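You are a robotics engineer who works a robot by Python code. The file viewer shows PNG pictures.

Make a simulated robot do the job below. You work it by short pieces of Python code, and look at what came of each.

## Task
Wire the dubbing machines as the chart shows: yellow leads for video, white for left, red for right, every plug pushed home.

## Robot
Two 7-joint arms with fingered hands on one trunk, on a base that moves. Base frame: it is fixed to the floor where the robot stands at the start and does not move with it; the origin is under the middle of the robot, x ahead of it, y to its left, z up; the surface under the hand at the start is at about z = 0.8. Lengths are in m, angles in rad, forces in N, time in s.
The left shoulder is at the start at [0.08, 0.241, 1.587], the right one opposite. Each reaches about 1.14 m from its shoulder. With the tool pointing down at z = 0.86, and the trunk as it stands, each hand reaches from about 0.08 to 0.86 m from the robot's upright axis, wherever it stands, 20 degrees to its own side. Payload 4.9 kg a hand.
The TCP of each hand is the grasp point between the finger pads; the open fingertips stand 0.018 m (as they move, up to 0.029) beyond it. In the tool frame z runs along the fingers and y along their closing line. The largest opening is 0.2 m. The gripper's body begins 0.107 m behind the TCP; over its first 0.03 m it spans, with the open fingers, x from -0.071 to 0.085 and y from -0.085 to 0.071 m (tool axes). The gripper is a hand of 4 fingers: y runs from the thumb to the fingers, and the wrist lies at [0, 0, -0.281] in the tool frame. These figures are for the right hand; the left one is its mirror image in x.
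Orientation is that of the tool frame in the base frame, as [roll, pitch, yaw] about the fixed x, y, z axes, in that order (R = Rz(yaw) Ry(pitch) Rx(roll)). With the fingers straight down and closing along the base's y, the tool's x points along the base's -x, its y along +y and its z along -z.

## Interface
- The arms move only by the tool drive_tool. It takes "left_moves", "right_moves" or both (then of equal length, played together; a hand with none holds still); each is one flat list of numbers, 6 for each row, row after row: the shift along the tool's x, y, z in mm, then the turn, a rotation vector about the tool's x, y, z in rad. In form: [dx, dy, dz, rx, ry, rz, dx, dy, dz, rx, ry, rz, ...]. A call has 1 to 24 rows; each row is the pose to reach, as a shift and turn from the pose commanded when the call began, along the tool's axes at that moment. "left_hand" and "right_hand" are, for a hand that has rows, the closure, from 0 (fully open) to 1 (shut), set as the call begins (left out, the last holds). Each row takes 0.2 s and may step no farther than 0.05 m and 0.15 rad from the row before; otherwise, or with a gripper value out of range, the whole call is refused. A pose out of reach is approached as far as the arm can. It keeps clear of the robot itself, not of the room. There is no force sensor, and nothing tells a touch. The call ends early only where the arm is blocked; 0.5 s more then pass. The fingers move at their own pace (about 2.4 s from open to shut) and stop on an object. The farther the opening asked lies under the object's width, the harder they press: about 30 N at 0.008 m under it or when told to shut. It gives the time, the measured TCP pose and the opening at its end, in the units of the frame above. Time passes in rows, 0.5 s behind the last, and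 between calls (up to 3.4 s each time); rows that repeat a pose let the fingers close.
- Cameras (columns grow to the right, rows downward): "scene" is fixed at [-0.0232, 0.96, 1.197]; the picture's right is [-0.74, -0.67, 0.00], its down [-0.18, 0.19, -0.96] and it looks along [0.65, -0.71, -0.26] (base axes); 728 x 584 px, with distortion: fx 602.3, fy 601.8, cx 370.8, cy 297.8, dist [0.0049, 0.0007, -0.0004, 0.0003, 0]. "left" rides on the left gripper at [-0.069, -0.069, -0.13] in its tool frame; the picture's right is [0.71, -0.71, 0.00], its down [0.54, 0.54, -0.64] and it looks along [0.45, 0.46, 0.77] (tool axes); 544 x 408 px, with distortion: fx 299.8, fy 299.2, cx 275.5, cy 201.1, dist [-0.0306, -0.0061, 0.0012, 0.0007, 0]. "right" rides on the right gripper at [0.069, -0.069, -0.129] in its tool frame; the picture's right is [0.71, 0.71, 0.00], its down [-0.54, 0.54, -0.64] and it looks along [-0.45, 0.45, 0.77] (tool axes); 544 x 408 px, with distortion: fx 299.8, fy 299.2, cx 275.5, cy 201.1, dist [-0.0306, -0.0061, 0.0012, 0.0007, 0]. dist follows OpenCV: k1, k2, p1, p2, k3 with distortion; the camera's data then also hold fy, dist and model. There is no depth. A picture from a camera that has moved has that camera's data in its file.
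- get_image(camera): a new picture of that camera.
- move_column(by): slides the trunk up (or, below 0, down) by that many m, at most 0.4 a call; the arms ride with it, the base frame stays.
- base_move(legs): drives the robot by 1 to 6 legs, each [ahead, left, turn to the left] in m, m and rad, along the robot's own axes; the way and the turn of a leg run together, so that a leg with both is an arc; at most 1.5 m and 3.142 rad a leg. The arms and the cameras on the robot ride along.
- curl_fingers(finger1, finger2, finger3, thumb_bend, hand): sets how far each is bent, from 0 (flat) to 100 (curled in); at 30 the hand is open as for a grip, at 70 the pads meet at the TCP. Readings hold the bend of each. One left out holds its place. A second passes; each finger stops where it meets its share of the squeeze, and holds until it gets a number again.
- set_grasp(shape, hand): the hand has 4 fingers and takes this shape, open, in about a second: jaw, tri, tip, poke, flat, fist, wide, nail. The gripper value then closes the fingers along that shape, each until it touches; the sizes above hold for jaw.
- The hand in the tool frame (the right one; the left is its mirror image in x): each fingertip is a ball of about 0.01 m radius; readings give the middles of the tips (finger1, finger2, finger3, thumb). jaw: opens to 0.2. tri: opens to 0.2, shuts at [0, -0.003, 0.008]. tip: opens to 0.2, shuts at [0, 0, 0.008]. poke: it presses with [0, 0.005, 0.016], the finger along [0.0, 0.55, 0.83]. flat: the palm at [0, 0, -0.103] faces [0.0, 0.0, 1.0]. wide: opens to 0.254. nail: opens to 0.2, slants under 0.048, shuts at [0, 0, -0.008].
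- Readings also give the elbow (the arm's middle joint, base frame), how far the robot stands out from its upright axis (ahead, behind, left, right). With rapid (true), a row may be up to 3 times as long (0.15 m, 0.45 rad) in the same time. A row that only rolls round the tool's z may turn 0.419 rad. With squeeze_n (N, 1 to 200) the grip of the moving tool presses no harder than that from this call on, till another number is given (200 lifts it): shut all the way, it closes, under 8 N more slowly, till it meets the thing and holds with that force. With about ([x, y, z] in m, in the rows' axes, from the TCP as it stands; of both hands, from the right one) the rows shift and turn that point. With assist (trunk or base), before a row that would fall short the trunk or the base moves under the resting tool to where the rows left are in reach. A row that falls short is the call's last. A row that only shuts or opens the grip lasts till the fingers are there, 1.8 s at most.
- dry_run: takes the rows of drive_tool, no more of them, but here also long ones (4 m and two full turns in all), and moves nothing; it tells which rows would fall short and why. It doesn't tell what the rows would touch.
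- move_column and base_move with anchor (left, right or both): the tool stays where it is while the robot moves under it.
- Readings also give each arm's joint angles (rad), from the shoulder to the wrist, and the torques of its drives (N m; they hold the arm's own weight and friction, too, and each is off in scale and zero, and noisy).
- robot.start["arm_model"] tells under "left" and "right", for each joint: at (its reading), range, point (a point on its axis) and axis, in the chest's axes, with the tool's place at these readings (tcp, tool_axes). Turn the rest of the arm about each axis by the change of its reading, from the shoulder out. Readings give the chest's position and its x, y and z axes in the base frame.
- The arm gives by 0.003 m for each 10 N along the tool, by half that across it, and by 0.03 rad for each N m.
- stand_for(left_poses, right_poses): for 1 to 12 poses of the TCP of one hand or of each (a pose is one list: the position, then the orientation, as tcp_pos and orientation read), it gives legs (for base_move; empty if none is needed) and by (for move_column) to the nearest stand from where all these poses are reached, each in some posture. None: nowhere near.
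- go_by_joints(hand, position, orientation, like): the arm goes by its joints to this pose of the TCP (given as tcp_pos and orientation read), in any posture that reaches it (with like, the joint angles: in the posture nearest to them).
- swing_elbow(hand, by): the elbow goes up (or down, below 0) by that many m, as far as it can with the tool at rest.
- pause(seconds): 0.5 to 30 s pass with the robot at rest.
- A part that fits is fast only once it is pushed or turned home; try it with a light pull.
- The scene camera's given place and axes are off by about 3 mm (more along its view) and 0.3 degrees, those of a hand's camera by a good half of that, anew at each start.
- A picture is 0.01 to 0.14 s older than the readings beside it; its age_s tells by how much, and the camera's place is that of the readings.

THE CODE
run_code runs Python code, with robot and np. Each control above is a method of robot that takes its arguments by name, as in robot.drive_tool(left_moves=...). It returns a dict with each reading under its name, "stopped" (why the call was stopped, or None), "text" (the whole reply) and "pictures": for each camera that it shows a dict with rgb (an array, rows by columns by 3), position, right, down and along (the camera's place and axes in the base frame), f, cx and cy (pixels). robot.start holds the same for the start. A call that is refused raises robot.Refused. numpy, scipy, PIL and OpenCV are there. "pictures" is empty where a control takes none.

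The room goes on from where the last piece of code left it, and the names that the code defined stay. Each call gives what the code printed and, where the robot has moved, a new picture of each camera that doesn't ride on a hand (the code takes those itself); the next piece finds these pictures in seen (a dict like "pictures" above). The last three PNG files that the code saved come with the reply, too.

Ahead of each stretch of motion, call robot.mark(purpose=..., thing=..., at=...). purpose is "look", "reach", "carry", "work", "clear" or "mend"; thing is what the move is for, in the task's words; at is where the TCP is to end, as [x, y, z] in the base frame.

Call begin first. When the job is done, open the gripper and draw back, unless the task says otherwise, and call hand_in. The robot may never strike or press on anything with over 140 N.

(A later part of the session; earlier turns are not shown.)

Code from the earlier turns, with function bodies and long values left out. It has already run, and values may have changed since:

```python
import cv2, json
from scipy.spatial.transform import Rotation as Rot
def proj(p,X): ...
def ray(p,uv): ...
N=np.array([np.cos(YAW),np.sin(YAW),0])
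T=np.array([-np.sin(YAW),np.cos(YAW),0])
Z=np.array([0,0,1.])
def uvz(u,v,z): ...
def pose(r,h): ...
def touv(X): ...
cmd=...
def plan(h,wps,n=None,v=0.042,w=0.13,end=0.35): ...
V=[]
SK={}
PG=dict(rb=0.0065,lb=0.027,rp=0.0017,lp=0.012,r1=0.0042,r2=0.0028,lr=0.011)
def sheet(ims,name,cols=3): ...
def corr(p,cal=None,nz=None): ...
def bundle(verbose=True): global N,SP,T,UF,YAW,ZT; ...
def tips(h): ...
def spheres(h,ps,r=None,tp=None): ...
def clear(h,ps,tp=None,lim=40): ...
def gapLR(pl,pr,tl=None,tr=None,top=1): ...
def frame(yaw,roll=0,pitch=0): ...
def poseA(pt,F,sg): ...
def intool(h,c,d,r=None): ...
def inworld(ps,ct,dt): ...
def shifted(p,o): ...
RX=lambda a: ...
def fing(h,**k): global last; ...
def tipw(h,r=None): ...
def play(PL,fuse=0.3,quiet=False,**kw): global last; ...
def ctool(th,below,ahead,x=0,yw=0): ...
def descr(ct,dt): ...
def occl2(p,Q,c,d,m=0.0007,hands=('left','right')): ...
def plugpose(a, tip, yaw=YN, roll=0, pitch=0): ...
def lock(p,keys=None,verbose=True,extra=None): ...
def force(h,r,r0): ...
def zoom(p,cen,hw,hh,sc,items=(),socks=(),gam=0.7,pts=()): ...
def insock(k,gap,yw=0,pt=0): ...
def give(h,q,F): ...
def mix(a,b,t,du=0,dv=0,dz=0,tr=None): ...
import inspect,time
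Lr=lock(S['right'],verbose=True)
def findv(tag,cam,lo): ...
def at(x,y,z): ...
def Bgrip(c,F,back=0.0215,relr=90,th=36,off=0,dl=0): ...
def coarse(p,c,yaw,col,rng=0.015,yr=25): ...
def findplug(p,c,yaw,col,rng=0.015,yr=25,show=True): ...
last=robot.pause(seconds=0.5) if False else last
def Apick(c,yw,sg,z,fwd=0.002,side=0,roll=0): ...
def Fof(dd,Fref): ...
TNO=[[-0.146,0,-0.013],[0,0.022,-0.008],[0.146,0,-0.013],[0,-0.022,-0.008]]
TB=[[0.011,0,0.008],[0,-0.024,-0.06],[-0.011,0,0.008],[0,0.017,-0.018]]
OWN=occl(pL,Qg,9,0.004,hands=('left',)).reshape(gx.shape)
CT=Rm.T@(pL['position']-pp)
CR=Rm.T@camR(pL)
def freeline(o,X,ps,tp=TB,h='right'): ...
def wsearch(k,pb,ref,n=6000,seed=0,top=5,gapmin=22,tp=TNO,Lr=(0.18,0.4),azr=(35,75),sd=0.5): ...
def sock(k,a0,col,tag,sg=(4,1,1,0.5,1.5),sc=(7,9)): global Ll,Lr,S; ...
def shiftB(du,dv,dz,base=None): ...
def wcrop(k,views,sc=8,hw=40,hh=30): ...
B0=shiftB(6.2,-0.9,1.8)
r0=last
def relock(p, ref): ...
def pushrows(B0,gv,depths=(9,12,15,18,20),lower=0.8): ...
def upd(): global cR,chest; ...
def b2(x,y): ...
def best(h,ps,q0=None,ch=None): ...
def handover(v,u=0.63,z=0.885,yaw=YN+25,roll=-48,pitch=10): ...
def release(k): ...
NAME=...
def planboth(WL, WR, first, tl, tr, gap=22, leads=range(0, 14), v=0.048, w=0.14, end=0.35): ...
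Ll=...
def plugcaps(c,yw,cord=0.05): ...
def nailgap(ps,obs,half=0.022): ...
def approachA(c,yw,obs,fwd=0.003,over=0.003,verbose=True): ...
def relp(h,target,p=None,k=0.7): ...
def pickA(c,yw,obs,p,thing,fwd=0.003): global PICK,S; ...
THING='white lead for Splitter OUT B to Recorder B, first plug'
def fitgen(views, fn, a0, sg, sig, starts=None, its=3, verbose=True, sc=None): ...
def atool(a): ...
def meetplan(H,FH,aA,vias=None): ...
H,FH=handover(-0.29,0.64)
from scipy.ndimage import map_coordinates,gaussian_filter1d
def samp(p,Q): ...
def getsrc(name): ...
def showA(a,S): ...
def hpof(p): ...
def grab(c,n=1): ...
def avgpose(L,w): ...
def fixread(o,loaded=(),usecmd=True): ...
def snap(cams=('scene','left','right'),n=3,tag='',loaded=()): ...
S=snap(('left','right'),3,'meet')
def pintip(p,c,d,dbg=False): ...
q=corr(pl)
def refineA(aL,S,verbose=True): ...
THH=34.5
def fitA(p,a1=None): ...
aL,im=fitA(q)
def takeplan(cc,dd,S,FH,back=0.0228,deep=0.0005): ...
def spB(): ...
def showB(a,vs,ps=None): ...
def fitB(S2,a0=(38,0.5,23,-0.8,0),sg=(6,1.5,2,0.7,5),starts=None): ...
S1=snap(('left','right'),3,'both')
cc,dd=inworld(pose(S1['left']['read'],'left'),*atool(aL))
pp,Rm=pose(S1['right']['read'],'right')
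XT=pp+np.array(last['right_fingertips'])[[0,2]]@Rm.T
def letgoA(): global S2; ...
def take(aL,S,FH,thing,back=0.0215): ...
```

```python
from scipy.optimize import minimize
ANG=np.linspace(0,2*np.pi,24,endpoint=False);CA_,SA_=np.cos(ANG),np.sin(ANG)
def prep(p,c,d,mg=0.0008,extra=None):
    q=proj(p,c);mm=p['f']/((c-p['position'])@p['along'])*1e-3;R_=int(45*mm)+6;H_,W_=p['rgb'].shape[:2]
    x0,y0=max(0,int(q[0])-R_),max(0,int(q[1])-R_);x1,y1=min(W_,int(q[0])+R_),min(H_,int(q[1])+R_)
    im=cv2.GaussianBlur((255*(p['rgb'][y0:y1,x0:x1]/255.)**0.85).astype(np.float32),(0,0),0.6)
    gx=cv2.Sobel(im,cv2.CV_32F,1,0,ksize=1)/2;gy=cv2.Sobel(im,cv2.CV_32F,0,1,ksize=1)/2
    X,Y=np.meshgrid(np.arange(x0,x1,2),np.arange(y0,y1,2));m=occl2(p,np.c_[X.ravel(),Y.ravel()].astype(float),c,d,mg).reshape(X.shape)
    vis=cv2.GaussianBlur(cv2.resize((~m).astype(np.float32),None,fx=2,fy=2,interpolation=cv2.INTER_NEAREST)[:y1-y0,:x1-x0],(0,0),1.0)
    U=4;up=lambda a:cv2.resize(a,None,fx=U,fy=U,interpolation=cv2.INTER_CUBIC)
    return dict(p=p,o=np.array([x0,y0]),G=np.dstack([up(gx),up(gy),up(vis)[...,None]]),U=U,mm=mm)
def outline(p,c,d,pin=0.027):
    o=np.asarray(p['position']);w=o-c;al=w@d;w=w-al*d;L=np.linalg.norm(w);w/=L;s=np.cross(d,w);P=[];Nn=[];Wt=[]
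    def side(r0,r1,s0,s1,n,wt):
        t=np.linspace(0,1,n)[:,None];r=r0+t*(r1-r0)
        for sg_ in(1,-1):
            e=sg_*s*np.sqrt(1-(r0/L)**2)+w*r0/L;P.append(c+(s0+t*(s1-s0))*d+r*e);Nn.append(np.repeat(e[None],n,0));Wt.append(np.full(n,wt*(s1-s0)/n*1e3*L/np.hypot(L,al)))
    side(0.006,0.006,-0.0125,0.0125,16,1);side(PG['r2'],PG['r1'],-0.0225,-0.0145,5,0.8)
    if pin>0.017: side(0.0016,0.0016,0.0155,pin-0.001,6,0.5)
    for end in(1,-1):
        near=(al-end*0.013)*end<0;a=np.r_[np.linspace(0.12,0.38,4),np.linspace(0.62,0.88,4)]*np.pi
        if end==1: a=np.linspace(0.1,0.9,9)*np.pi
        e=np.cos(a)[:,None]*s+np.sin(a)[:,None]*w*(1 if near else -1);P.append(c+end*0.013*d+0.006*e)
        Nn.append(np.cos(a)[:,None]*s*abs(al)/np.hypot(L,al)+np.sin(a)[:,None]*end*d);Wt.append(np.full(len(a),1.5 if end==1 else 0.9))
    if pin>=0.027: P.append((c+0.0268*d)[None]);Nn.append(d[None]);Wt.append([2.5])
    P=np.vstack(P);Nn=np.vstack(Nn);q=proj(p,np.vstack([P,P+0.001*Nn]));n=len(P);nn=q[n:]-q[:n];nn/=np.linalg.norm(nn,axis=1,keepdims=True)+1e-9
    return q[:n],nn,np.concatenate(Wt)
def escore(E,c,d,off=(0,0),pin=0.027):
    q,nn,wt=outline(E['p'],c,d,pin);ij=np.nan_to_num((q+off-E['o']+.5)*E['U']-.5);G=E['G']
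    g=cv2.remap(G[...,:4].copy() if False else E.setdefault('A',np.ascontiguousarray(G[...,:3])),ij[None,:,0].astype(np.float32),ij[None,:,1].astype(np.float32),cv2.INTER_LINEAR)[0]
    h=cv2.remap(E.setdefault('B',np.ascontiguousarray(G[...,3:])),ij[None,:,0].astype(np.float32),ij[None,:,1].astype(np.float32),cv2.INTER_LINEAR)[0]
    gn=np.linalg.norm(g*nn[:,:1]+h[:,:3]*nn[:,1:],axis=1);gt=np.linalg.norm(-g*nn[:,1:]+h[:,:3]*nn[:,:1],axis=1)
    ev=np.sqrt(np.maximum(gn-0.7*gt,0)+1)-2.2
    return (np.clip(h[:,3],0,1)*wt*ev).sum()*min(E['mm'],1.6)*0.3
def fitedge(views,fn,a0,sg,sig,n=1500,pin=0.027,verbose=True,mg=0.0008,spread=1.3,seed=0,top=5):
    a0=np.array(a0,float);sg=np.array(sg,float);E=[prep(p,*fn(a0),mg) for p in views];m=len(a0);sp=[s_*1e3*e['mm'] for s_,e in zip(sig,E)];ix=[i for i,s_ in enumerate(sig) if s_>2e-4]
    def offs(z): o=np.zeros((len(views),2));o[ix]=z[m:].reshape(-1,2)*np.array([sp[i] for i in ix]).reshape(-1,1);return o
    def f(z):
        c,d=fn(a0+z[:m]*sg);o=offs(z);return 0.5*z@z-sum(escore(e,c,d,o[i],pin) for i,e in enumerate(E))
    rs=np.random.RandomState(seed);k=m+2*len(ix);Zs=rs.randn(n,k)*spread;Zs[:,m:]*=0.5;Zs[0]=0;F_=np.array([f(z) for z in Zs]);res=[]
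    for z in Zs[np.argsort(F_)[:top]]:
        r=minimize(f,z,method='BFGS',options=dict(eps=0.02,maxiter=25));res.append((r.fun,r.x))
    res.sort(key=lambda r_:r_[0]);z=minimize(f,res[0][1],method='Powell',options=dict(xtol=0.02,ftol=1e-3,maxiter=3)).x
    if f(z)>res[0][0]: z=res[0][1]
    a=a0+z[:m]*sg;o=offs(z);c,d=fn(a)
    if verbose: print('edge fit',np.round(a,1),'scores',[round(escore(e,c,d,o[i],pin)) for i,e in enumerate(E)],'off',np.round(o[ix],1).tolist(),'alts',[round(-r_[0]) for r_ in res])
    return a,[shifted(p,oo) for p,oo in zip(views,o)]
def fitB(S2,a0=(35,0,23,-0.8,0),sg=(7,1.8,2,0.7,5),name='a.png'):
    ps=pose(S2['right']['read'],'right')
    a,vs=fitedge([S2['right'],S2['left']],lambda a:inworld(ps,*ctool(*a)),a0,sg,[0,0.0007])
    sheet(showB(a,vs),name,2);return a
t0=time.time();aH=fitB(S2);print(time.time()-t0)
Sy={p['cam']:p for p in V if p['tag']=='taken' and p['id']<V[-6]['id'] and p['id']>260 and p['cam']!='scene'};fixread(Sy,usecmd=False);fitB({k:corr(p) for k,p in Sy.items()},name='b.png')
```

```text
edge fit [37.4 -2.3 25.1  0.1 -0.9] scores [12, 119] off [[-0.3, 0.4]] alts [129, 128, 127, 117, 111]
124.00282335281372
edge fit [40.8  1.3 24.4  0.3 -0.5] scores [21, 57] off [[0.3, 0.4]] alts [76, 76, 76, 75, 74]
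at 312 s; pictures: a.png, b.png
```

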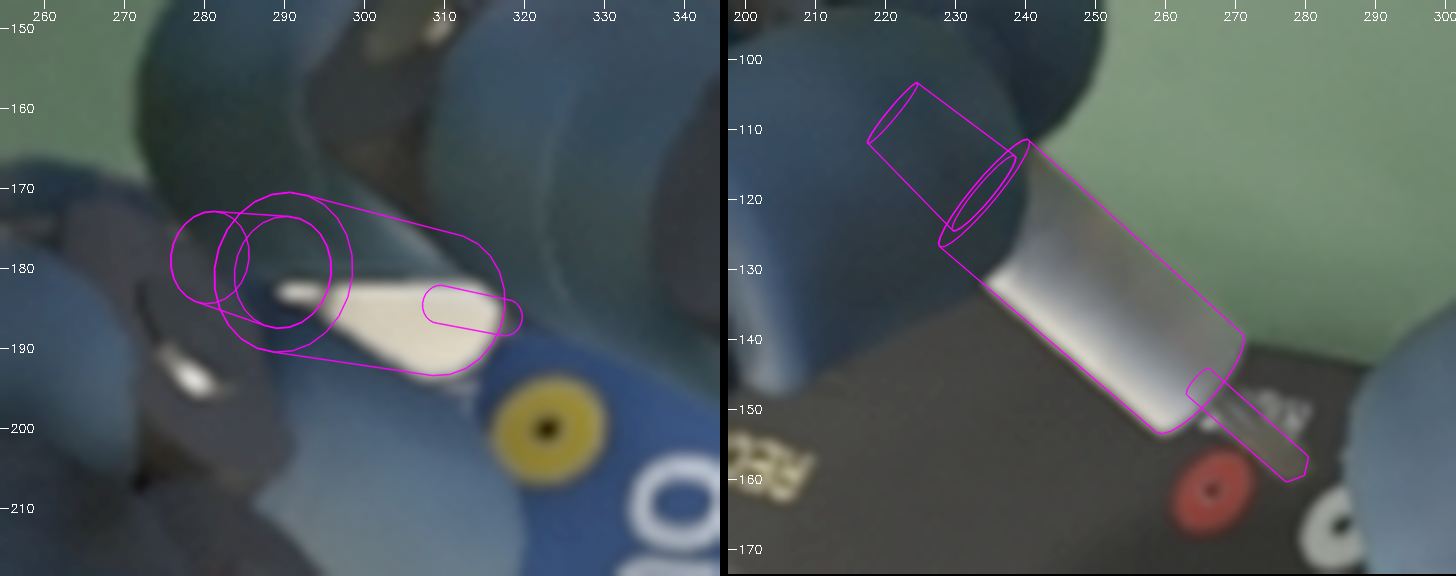

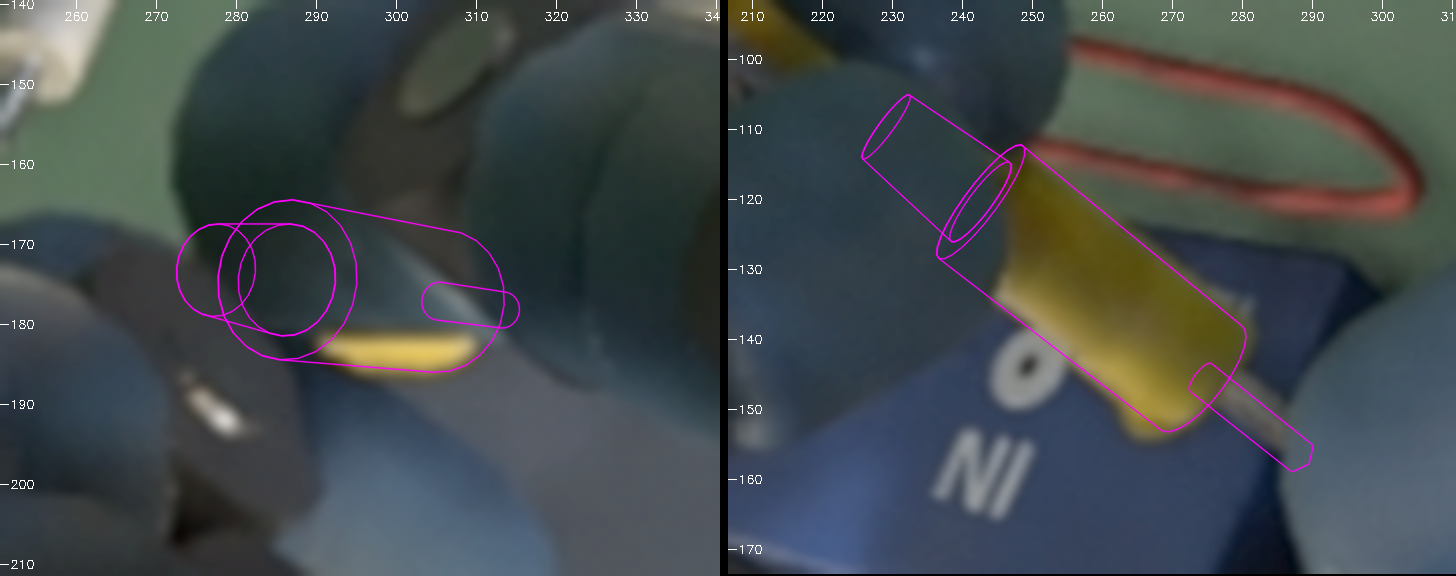

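```python
def escore(E,c,d,off=(0,0),pin=0.027):
    if 'A' not in E: E['A']=np.ascontiguousarray(E['G'][...,:3]);E['B']=np.ascontiguousarray(E['G'][...,3:])
    q,nn,wt=outline(E['p'],c,d,pin);ij=np.nan_to_num((q+off-E['o']+.5)*E['U']-.5).astype(np.float32)[None]
    g=cv2.remap(E['A'],ij,None,cv2.INTER_LINEAR)[0];h=cv2.remap(E['B'],ij,None,cv2.INTER_LINEAR)[0]
    gn=np.linalg.norm(g*nn[:,:1]+h[:,:3]*nn[:,1:],axis=1);gt=np.linalg.norm(-g*nn[:,1:]+h[:,:3]*nn[:,:1],axis=1)
    return (np.clip(h[:,3],0,1)*wt*(np.sqrt(np.maximum(gn-0.7*gt,0)+1)-2.2)).sum()*min(E['mm'],1.6)*0.3
t0=time.time();aH=fitB(S2);print(time.time()-t0)
K='RBW';X=np.array(SK[K]);pb=plugpose(aH,X-0.005*N);print(clear('right',pb,TB))
def eul(ps): 
    F=ps[1]@np.diag([1,-1,-1]);e=np.degrees(Rot.from_matrix(F).as_euler('xyz'));return np.round([e[2],e[0],-e[1]])
for tp in(TNO,[TNO[0],TNO[1],[0.047,0,0.008],TNO[3]]):
  W_=wsearch(K,pb,cmd['left'],50000,tp=tp,sd=0.55,top=6)
  for sc,ps,inf in W_: print(round(sc,2),np.round(touv(ps[0]-X)*1e3),eul(ps),inf)
```

```text
edge fit [37.4 -2.3 25.1  0.1 -0.9] scores [12, 119] off [[-0.3, 0.4]] alts [129, 128, 127, 117, 111]
16.615201711654663
{'table': (20.8, 'f1.14')}
[9108 6764  466  170    0]
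1.77 [-106.   82.  166.] [  6. -39.  14.] (52, 36, 0.346, 0.48, [360.0, 74.0], 32.4, {'mon': (18.8, 'f3.4')})
1.77 [-52.  68. 180.] [ 13. -29.   8.] (54, 47, 0.338, 0.44, [303.0, 67.0], 27.1, {'mon': (21.9, 'f3.2'), 'rec': (50.7, 'th.14')})
1.82 [-169.  120.   95.] [  7. -38. -11.] (50, 26, 0.373, 0.55, [353.0, 241.0], 22.7, {'split': (20.2, 'f3.14'), 'mon': (18.4, 'f3.14'), 'rec': (41.7, 'f3.14')})
1.84 [-129.   79.  195.] [ 16. -42.  10.] (44, 38, 0.377, 0.3, [375.0, 69.0], 38.4, {'mon': (18.6, 'f3.8')})
1.88 [-110.   47.  213.] [  2. -46.  -2.] (51, 46, 0.354, 0.54, [458.0, 77.0], 22.6, {'mon': (35.5, 'palm')})
1.88 [-117.  100.  144.] [-15. -51.  16.] (65, 28, 0.323, 0.85, [441.0, 79.0], 33.0, {'mon': (19.8, 'f3.3'), 'rec': (39.6, 'f3.14')})
[9108 6764  815  364    0]
1.54 [-99. 121. 107.] [ 24. -49.   4.] (50, 23, 0.341, 0.14, [304.0, 122.0], 32.5, {'split': (57.9, 'f3.14'), 'mon': (19.7, 'f3.4'), 'rec': (59.2, 'f3.14')})
1.55 [-93. 133. 108.] [ 27. -56.   6.] (52, 20, 0.341, 0.18, [301.0, 94.0], 27.1, {'split': (57.0, 'f3.14'), 'mon': (18.8, 'f3.4')})
1.6 [-100.   93.  145.] [ 21. -45.   7.] (48, 31, 0.341, 0.19, [334.0, 95.0], 26.2, {'mon': (19.4, 'f3.4'), 'rec': (41.4, 'f3.13')})
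1.67 [-91.  74. 164.] [ 25. -38.  14.] (42, 37, 0.339, 0.24, [312.0, 66.0], 25.8, {'mon': (26.3, 'f3.4'), 'rec': (36.3, 'f3.14')})
1.67 [-111.  141.   75.] [ 19. -40.  -7.] (54, 23, 0.353, 0.35, [282.0, 194.0], 38.7, {'split': (40.5, 'f3.10'), 'mon': (19.6, 'f3.4')})
1.67 [-117.  131.   79.] [ 21. -32.  -6.] (51, 27, 0.351, 0.39, [274.0, 206.0], 22.6, {'split': (48.6, 'f3.10'), 'mon': (26.2, 'f3.4')})
at 312 s; pictures: a.png
```

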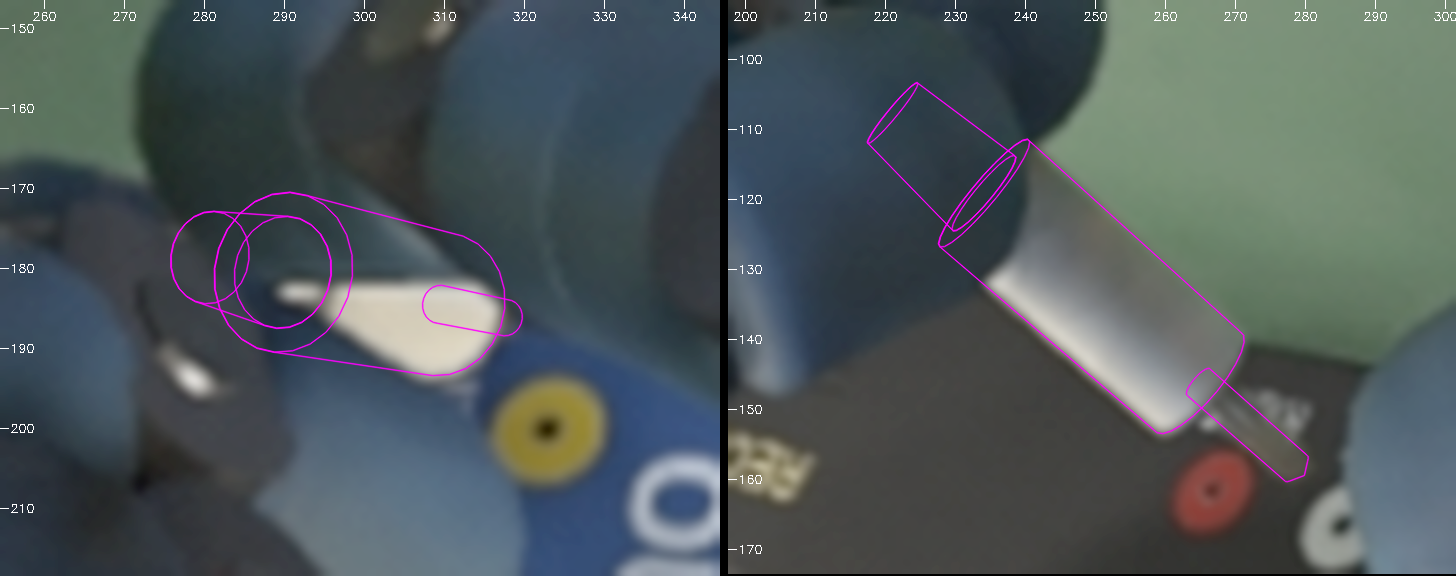

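```python
from scipy.ndimage import distance_transform_edt
OWND=distance_transform_edt(~OWN)*4-distance_transform_edt(OWN)*4
def wcost(x,X,pbs,verbose=False):
    ps=poseA(X+uvz(*(x[:3]*1e-3)),frame(*x[3:]),1);o=ps[0]+ps[1]@CT;pts=np.array([X,X-0.02*N,X-0.034*N]);cc_=(pts-o)@(ps[1]@CR);q=cc_[:,:2]/cc_[:,2:]*300+[275,201]
    own=min(map_coordinates(OWND,[q[:,1]/4,q[:,0]/4],order=1,mode='nearest').min(),q.min()-15,(np.array([544,408])-q).min()-15)
    C,rad=spheres('left',ps,None,TNO);wall=(UF-C@N-rad).min()*1e3;tab=(C[:,2]-rad-X[2]).min()*1e3
    g_=min(gapLR(ps,pb_,TNO,TB)[0][0] for pb_ in pbs);fl=min(freeline(o,p_,pbs[0]) for p_ in pts)*1e3;L=np.linalg.norm(o-X);w=touv(o-X)/L
    if verbose: print('L %.3f az %.0f el %.0f own %.0f wall %.0f low %.0f gap %.0f line %.1f'%(L,np.degrees(np.arctan2(w[1],-w[0])),np.degrees(np.arcsin(w[2])),own,wall,tab,g_,fl),np.round(q[0]))
    pen=lambda v,m:max(0,m-v)**2
    return L*1e3+0.3*(pen(own,10)+pen(wall,18)+pen(tab,20)+pen(g_,22))+3*pen(fl,5)+0.01*((x[3]-25)**2+(x[4]+48)**2+(x[5]-5)**2)
pbs=[plugpose([th,0,24,0,0],X+du*N) for th,du in((38,-0.005),(33,-0.02),(43,-0.02),(38,0.02))]
for x0 in([-169,120,95,7,-38,-11],[-170,130,110,15,-50,10],[-150,150,130,45,-50,10]):
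    r_=minimize(wcost,np.array(x0,float),args=(X,pbs),method='Nelder-Mead',options=dict(maxfev=500,initial_simplex=np.vstack([x0,np.array(x0)+np.diag([10,10,10,6,6,6])])));print(np.round(r_.x),round(r_.fun));wcost(r_.x,X,pbs,True)
```

```text
[-170.  132.   86.   -5.  -37.  -16.] 379
L 0.362 az 56 el 26 own 10 wall 17 low 43 gap 21 line 4.5 [378. 283.]
[-139.  107.  113.  -13.  -60.   36.] 329
L 0.301 az 63 el 15 own 9 wall 16 low 19 gap 21 line 4.8 [469.  28.]
[-139.  117.  134.   44.  -49.   22.] 963
L 0.363 az 35 el 22 own 32 wall 22 low 75 gap 20 line -9.0 [264.  64.]
at 312 s; pictures: none, as the robot has not moved
```

```python
WX=np.array([-171,133,86,-5,-37,-16.])
def watchpose(K,x=None): x=WX if x is None else x;return poseA(np.array(SK[K])+uvz(*(x[:3]*1e-3)),frame(*x[3:]),1)
def sockplan(K,aH,first='right',viaL=None,viaR=None,wx=None):
    X=np.array(SK[K]);wA=watchpose(K,wx);pb5=plugpose(aH,X-0.005*N)
    WR=(viaR or [mix(cmd['right'],plugpose(aH,X-0.05*N+0.012*Z),0.55,tr=0.7,dz=0.012)])+[plugpose(aH,X-0.022*N+0.002*Z),pb5]
    WL=(viaL or [mix(cmd['left'],wA,0.45,du=-0.012,dv=0.02,dz=0.008)])+[wA]
    return planboth(WL,WR,first,TNO,TB,gap=18,v=0.042,w=0.13)
def sock(K,a0,sg=(3,1.0,1,0.4,1.2),name='o.png'):
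    global S,Lr,Ll
    S=snap(('left','right'),4,'pre');X=np.array(SK[K])
    Ll=lock(S['left'],[x for x in SK if x!=K]);Lr=lock(S['right'],[x for x in SK if x!=K])
    hp={'left':pose(S['left']['read'],'left'),'right':pose(S['right']['read'],'right'),**Ll.get('hp',{}),**Lr.get('hp',{})};Lr=dict(Lr,hp=hp);Ll=dict(Ll,hp=hp);pr=hp['right']
    # the watcher may be off by the right hand's own error
    a,vs=fitedge([Lr,Ll],lambda a:inworld(pr,*ctool(*a)),a0,sg,[0,0.0006],n=700)
    c_,d_=inworld(pr,*ctool(*a));tip=c_+0.027*d_
    o=np.array([vs[1]['cx']-Ll['cx'],vs[1]['cy']-Ll['cy']]);dep=(tip-Ll['position'])@Ll['along'];sh=0.7*(o[0]*Ll['right']+o[1]*Ll['down'])*dep/Ll['f']
    e=touv(tip+sh-X)*1e3;ang=np.array([np.degrees(np.arctan2(d_@T,d_@N)),np.degrees(np.arcsin(d_[2]))])
    print('pin tip - socket',np.round(e,1),'(shift',np.round(touv(sh)*1e3,1),') yaw, pitch',np.round(ang,1))
    sheet([zoom(vs[0],X-0.02*N,50,37,7,[(c_,d_)],[X]),zoom(Ll,X-0.015*N,35,26,10,[(c_+sh/0.7,d_)],[X]),zoom(vs[0],X-0.02*N,50,37,7),zoom(Ll,X-0.015*N,35,26,10)],name,2)
    return a,e,ang
PL,sw=sockplan(K,aH)
if sw[0][0]>8 and all(v[0]>8 for v in sw[1].values()):
    robot.mark(purpose='carry',thing='white plug, to '+NAME[K],at=[float(x) for x in PL['right'][-1][0]])
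    r=play(PL);print('B spacing %.1f'%spB())
    a1,e1,ang1=sock(K,aH)
```

```text
rows 10 lead 0 ((27.1, 'f2.10', 'palm', 8), {('left', 'mon'): (23.9, 'f3.14', 6), ('left', 'split'): (16.9, 'f3.14', 9), ('right', 'table'): (20.8, 'f1.14', 9)})
right t 314.3 pinch uvz [ 0.7624 -0.4111  0.8325] err mm [ 0.2 -1.7 -0.1] rot mrad [-1. -2.  2.] q [-0.24 -0.14  0.39  1.88  0.15 -1.11 -0.15]
left t 314.3 pinch uvz [ 0.6446 -0.2821  0.9115] err mm [ 0.3 -0.  -0.8] rot mrad [ 6.  1. -0.] q [ 0.31  0.99 -1.66  1.4   1.66 -1.1  -0.81]
B spacing 19.2
left lock mm [-0.7 -0.5 -0.3] mrad [ 0.3  0.4 -1.2] [('RAY', [-0.1, -0.1]), ('RAR', [0.0, -0.0])]
right lock mm [ 0.2 -0.9  0. ] mrad [ 0.  -0.  -0.6] [('bR', [-0.0, 0.1])]
edge fit [35.5 -2.5 23.7  0.1  0.6] scores [13, 53] off [[-0.4, -0.2]] alts [64, 63, 63, 63, 63]
pin tip - socket [-6.3 -0.4  2. ] (shift [-0.3 -0.1  0.1] ) yaw, pitch [1.5 1.9]
at 314 s; pictures: scene, o.png
```

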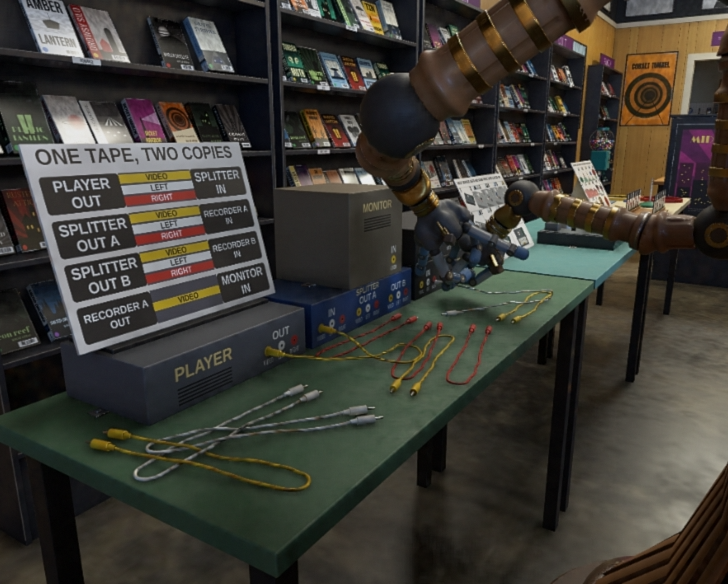

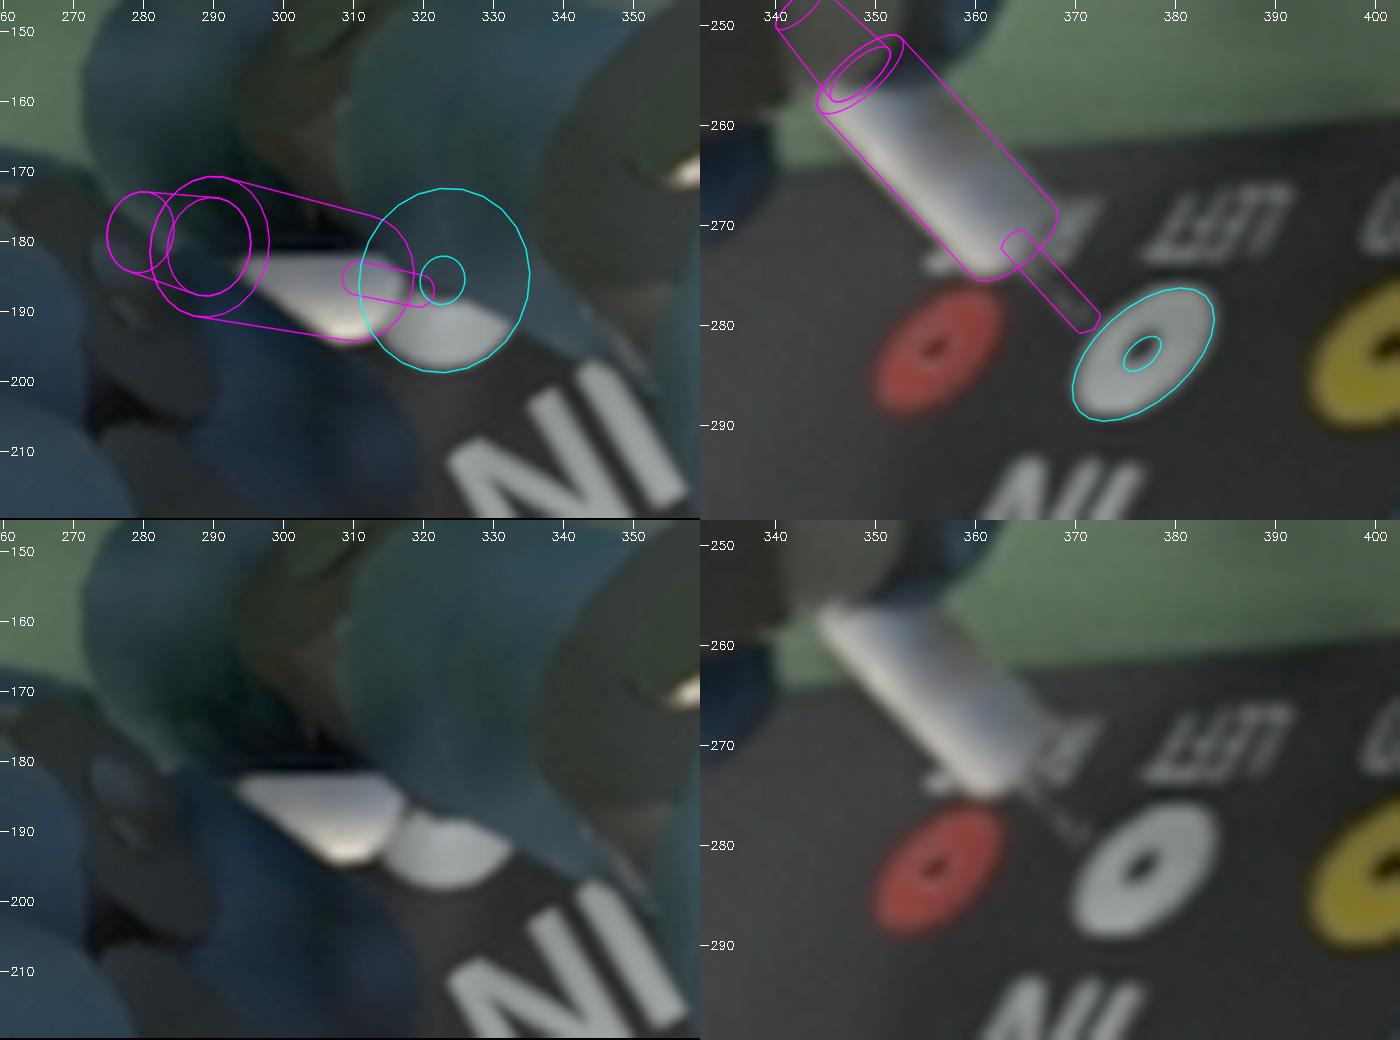

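```python
FE=getsrc('fitedge').replace("E=[prep(p,*fn(a0),mg) for p in views]","E=[prep(p,*fn(a0),m_) for p,m_ in zip(views,mg if np.ndim(mg) else [mg]*len(views))]");exec(FE)
def fitB(S2,a0=(36,0,23.5,-0.3,0),sg=(6,1.8,2,0.6,4),name='a.png'):
    ps=pose(S2['right']['read'],'right')
    a,vs=fitedge([S2['right'],S2['left']],lambda a:inworld(ps,*ctool(*a)),a0,sg,[0,0.0007],mg=[-0.0025,0.0008],n=1000,top=4)
    sheet(showB(a,vs),name,2);return a
aH=fitB(S2)
SS=getsrc('sock').replace("sg=(3,1.0,1,0.4,1.2)","sg=(2.2,0.6,0.6,0.35,0.9)").replace("n=700)","n=400,top=3,mg=[-0.0025,0.0008])").replace("lock(S['left'],[x for x in SK if x!=K])","lock(S['left'])");exec(SS)
LK=getsrc('lock').replace("r[1]>0.8 and r[2]>0.7","r[1]>0.72 and r[2]>0.6");exec(LK)
a1,e1,ang1=sock(K,aH)
```

```text
edge fit [36.1 -1.1 25.6  0.7 -2.8] scores [34, 118] off [[-1.3, 0.9]] alts [149, 120, 118, 103]
left lock mm [-0.4 -1.  -0.4] mrad [ 0.4  0.  -1.4] [('RBY', [-0.2, 0.2]), ('RBW', [0.0, 0.2]), ('RAY', [-0.0, -0.1]), ('RAW', [0.0, -0.1]), ('RAR', [0.1, -0.1])]
right lock mm [ 0.2 -0.9  0. ] mrad [ 0.  -0.  -0.6] [('bR', [-0.0, 0.1])]
edge fit [36.2 -1.4 25.2  0.6 -3. ] scores [22, 53] off [[-1.0, 0.1]] alts [73, 72, 70]
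pin tip - socket [-4.9 -3.4  0.8] (shift [-0.5 -0.4  0.6] ) yaw, pitch [-2.1  1.2]
at 314 s; pictures: a.png, o.png
```

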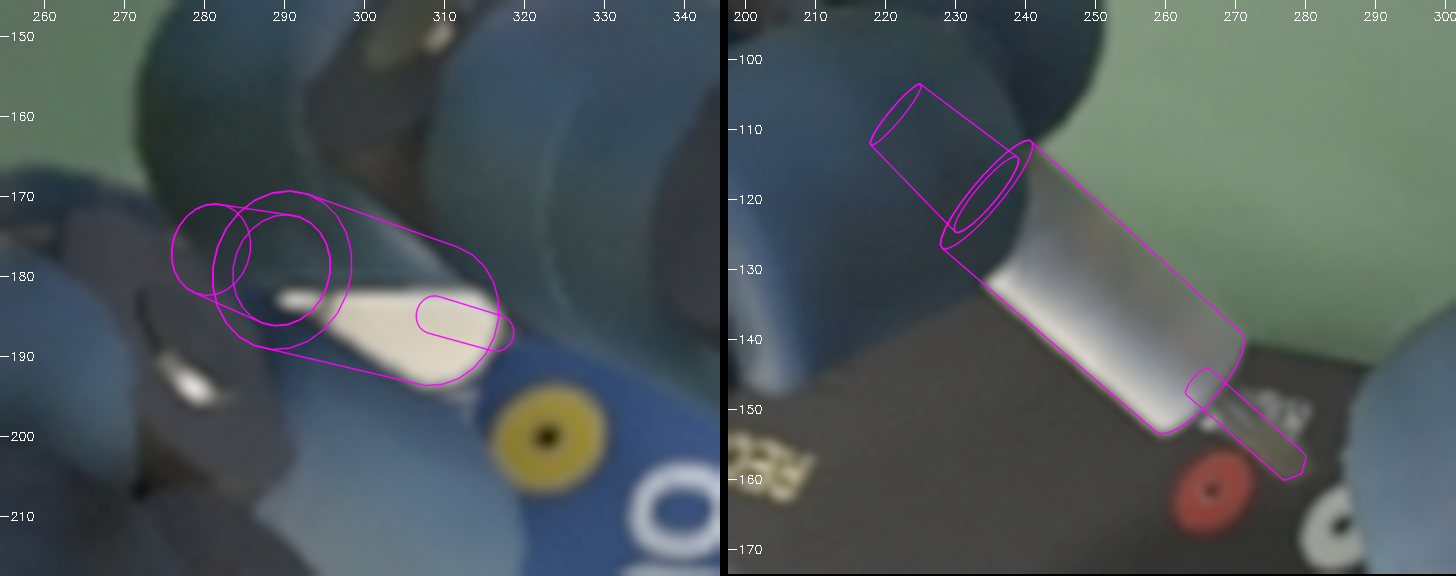

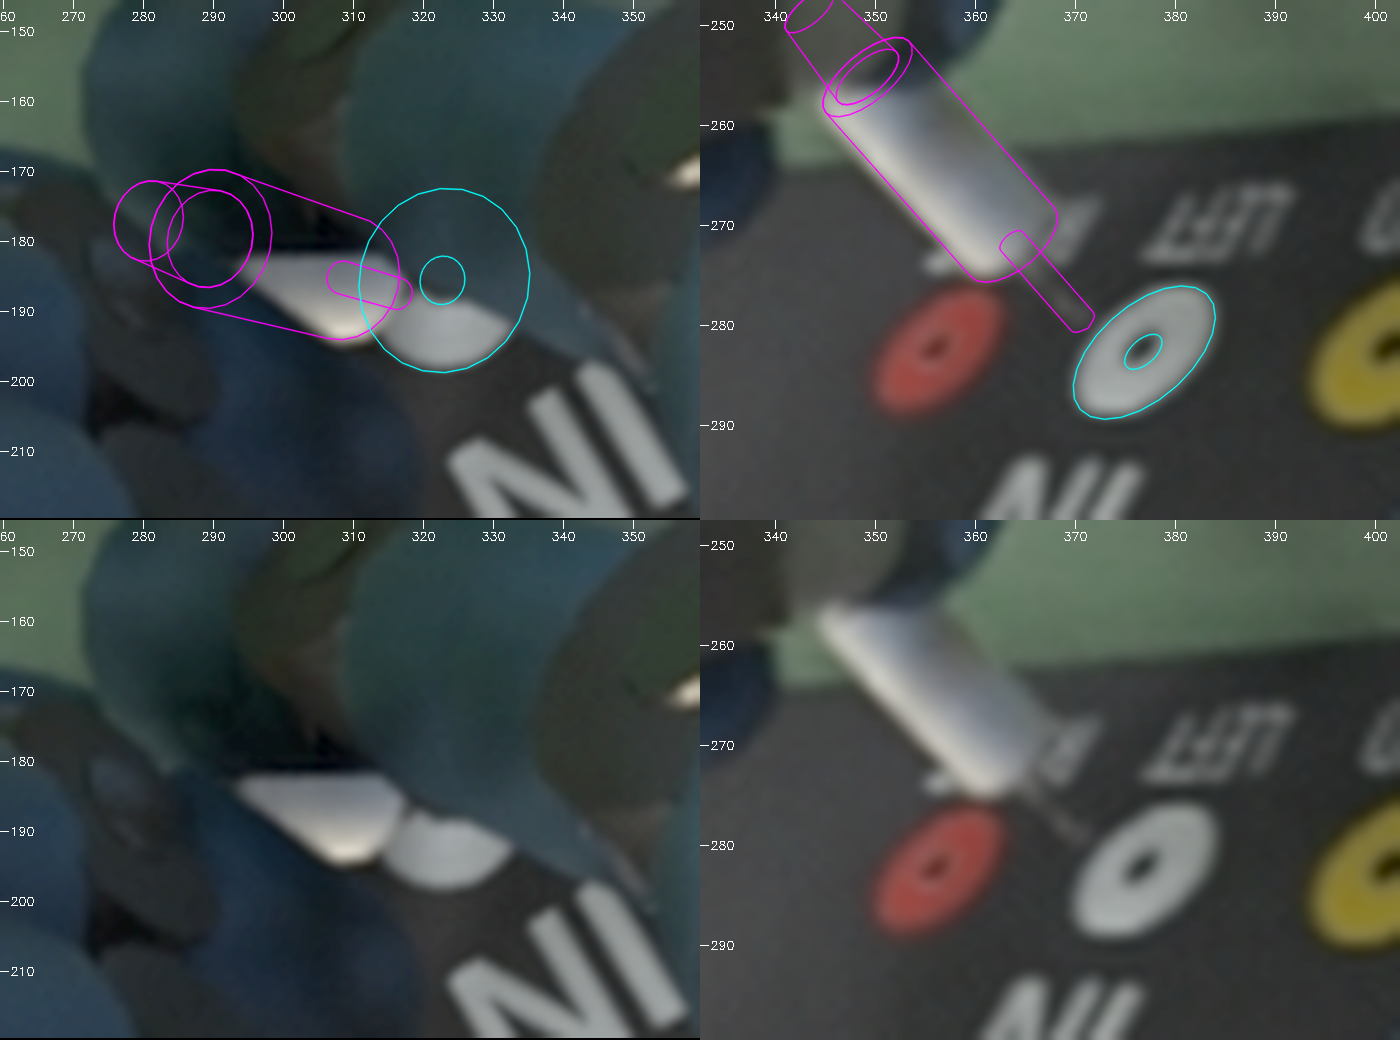

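```python
def rawcrop(p,x0,y0,w,h,sc,gam=0.55):
    q=dict(p);im=cv2.resize(p['rgb'][y0:y0+h,x0:x0+w],None,fx=sc,fy=sc,interpolation=cv2.INTER_LANCZOS4);im=np.ascontiguousarray((255*(im/255.)**gam).astype(np.uint8))
    for x in range(x0+(-x0)%2,x0+w,2): cv2.line(im,(int((x-x0+.5)*sc),0),(int((x-x0+.5)*sc),8),(255,255,0),1);x%4==0 and cv2.putText(im,str(x),(int((x-x0+.5)*sc)-12,20),0,0.4,(255,255,0),1)
    for y in range(y0+(-y0)%2,y0+h,2): cv2.line(im,(0,int((y-y0+.5)*sc)),(8,int((y-y0+.5)*sc)),(255,255,0),1);y%4==0 and cv2.putText(im,str(y),(10,int((y-y0+.5)*sc)+4),0,0.4,(255,255,0),1)
    return im
Sx=snap(('right','left'),10,'pre')
sheet([rawcrop(S2['right'],304,176,28,24,20),rawcrop(Sx['right'],304,176,28,24,20),rawcrop(Sx['left'],358,268,28,24,20)],'o.png',3)
def tipline(p,uv,X):
    for g_ in(4,5,6,7):
        dr=ray(p,np.array(uv,float));t=((X-g_*1e-3*N-p['position'])@N)/(dr@N);print(np.round(touv(p['position']+t*dr-X)*1e3,1),end=' ')
    print()
tipline(Lr,(318.3,186.7),X);tipline(Ll,(370.8,279.6),X)
```

```text
[-4.  -1.9  0.1] [-5.  -1.6  0.4] [-6.  -1.3  0.8] [-7.  -0.9  1.1] 
[-4.  -6.8 -1. ] [-5.  -5.3 -0.1] [-6.  -3.7  0.7] [-7.  -2.2  1.6]
at 314 s; pictures: o.png
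```

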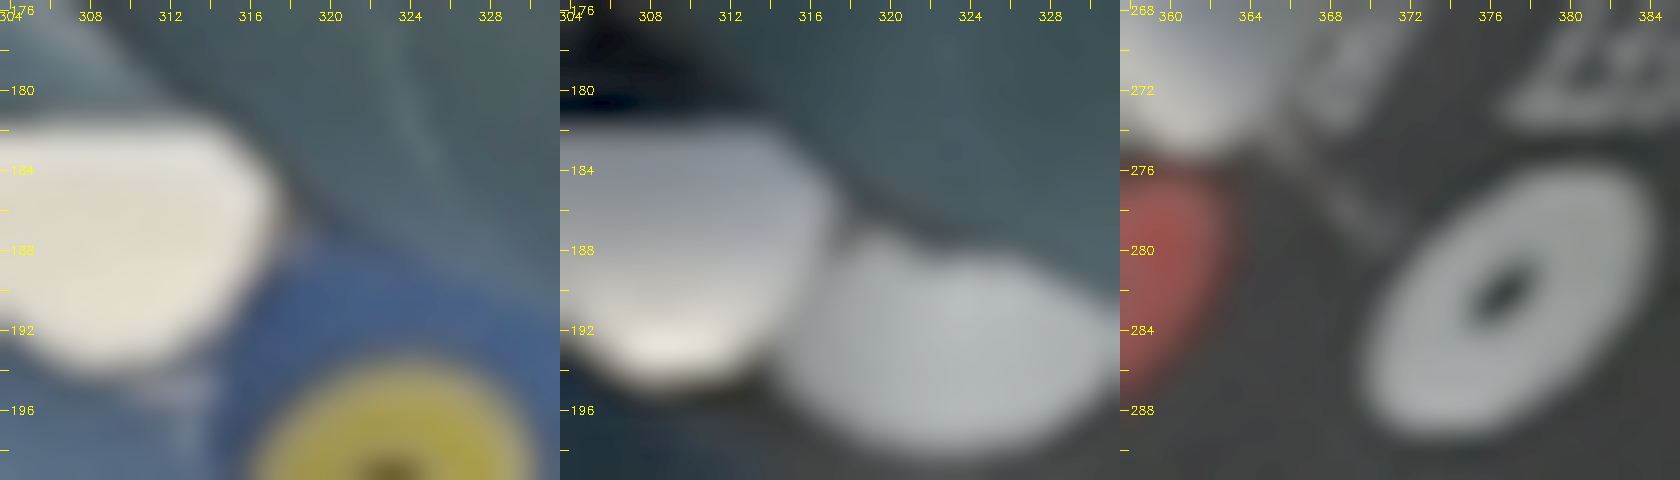

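```python
def gapfit(K,p,g0,sg=4,n=250):
    a,vs=fitedge([p],lambda a:insock(K,*a),[g0,0,0],[sg,3,4],[0.0004],n=n,top=3,pin=0.0,verbose=False)
    X=np.array(SK[K]);print('gap %.1f yaw %.1f pitch %.1f'%tuple(a));return a,[zoom(p,X-0.012*N,30,24,10,[insock(K,*a)],[X]),zoom(p,X-0.012*N,30,24,10)]
def watchnow(tag,ref):
    S_=snap(('left',),3,tag,loaded=('right',));p=relock(S_['left'],ref);p['hp']={'left':ref['hp']['left']};return p
def insert(K,e,Lref,depth=6.5):
    global B0,r0
    B0=shiftB(-e[0],-e[1],-e[2]);r0=last
    robot.mark(purpose='work',thing='plug into '+NAME[K],at=[float(x) for x in B0[0]+0.014*N])
    play({'right':[shiftB(x,0,0,B0) for x in(-2.5,0.3,3.3,depth)]},fuse=0,quiet=True);tipw('right');print(force('right',last,r0)[0])
    return gapfit(K,watchnow('in',Lref),10.5,3)
def pushhome(K,Lref,a,top=25,dz=None):
    gv=touv(give('right',last['right_joint angles'],15*N))*1e3;R_=[]
    for dp in(10,14,18,21.5,top,top):
        t=np.clip((dp-8.5)/(top-8.5),0,1)*1.1;R_.append(shiftB(dp,-gv[1]*t,-gv[2]*t+(0 if dz is None else dz)*min(1,3*t),B0))
    play({'right':R_},fuse=0,quiet=True);tipw('right');p_,Rm=pose(last,'right');tp=p_+np.array(last['right_fingertips'])[[0,2]].mean(0)@Rm.T
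    print('give',np.round(gv,1),'force',force('right',last,r0)[0],'tips from socket',np.round(touv(tp-SK[K])*1e3,1))
    return gapfit(K,watchnow('push',Lref),1.5,2.5)
Lref=Ll
g1,im1=insert(K,np.array([-5.6,-2.4,0.9]),Lref)
if g1[0]<11.3:
    g2,im2=pushhome(K,Lref,a1);im1+=im2
sheet(im1,'o.png',2)
```

```text
tips tool [[9.1, 0.3, 6.8], [-9.9, 0.1, 7.6]] heights 35.3 34.5 apart 19.0
[ 2.7 -0.5 -0.3]
gap 10.6 yaw 1.3 pitch 0.0
  tips tool [[9.1, -4.6, 6.7], [-9.0, -5.4, 7.1]] heights 34.4 33.7 apart 18.1
give [-3.5 -0.8 -3.4] force [12.   0.9  0.8] tips from socket [-36.2   1.3  -2.2]
gap -1.1 yaw -0.3 pitch 1.5
at 319 s; pictures: scene, o.png
```

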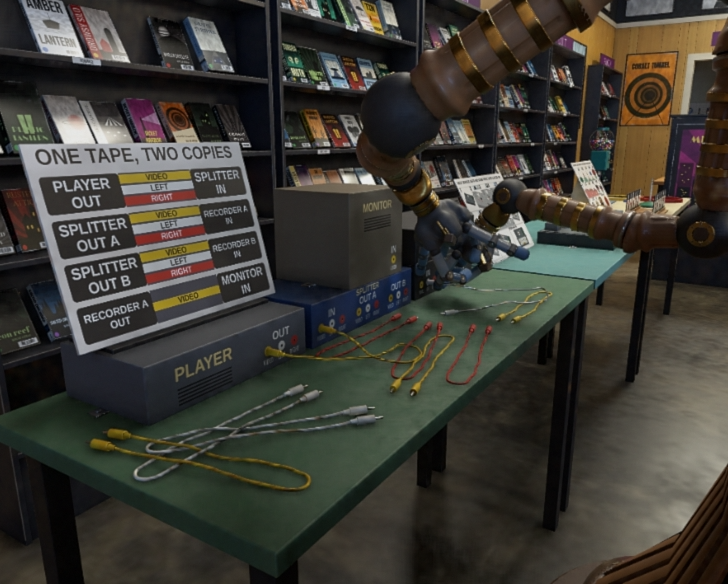

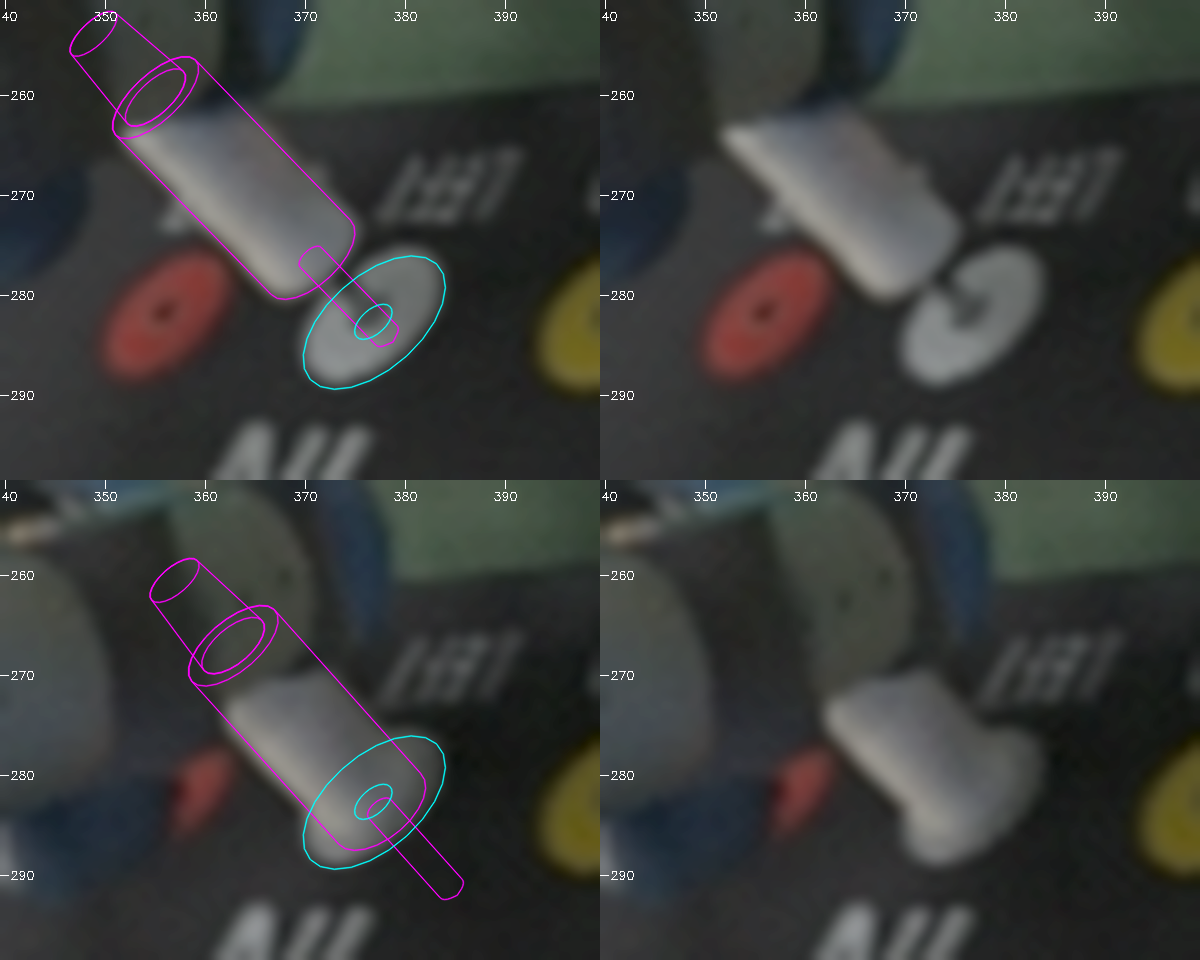

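```python
def tipsfrom(K):
    p_,Rm=pose(last,'right');t=np.array(last['right_fingertips'])[[0,2]];tp=p_+t.mean(0)@Rm.T
    print('force',force('right',last,r0)[0],'tips from socket',np.round(touv(tp-SK[K])*1e3,1),'bent %.1f apart %.1f'%(t[:,1].mean()*1e3,spB()))
def pulltest(K,Lref,to=11.5):
    c1=cmd['right'];e=touv(c1[0]-B0[0])*1e3
    play({'right':[shiftB((e[0]+14)/2,e[1]/2,e[2]/2-0.5,B0),shiftB(14.5,0,-1.5,B0),shiftB(to,0,-3,B0)]},fuse=0,quiet=True);tipsfrom(K)
    return gapfit(K,watchnow('pull',Lref),1,2.5)
play({'right':[shiftB(3,0.2,1.2)]},fuse=0,quiet=True);tipsfrom(K);g2,im2=gapfit(K,watchnow('push',Lref),1,2.5)
g3,im3=pulltest(K,Lref);sheet(im2+im3,'o.png',2)
```

```text
force [15.   1.5  1.9] tips from socket [-34.1   1.6  -1.3] bent -5.8 apart 19.2
gap -1.0 yaw 0.2 pitch 1.4
force [-3.1  1.3  1. ] tips from socket [-37.    1.8  -2.8] bent 1.6 apart 19.9
gap -1.1 yaw 2.0 pitch 1.2
at 320 s; pictures: scene, o.png
```

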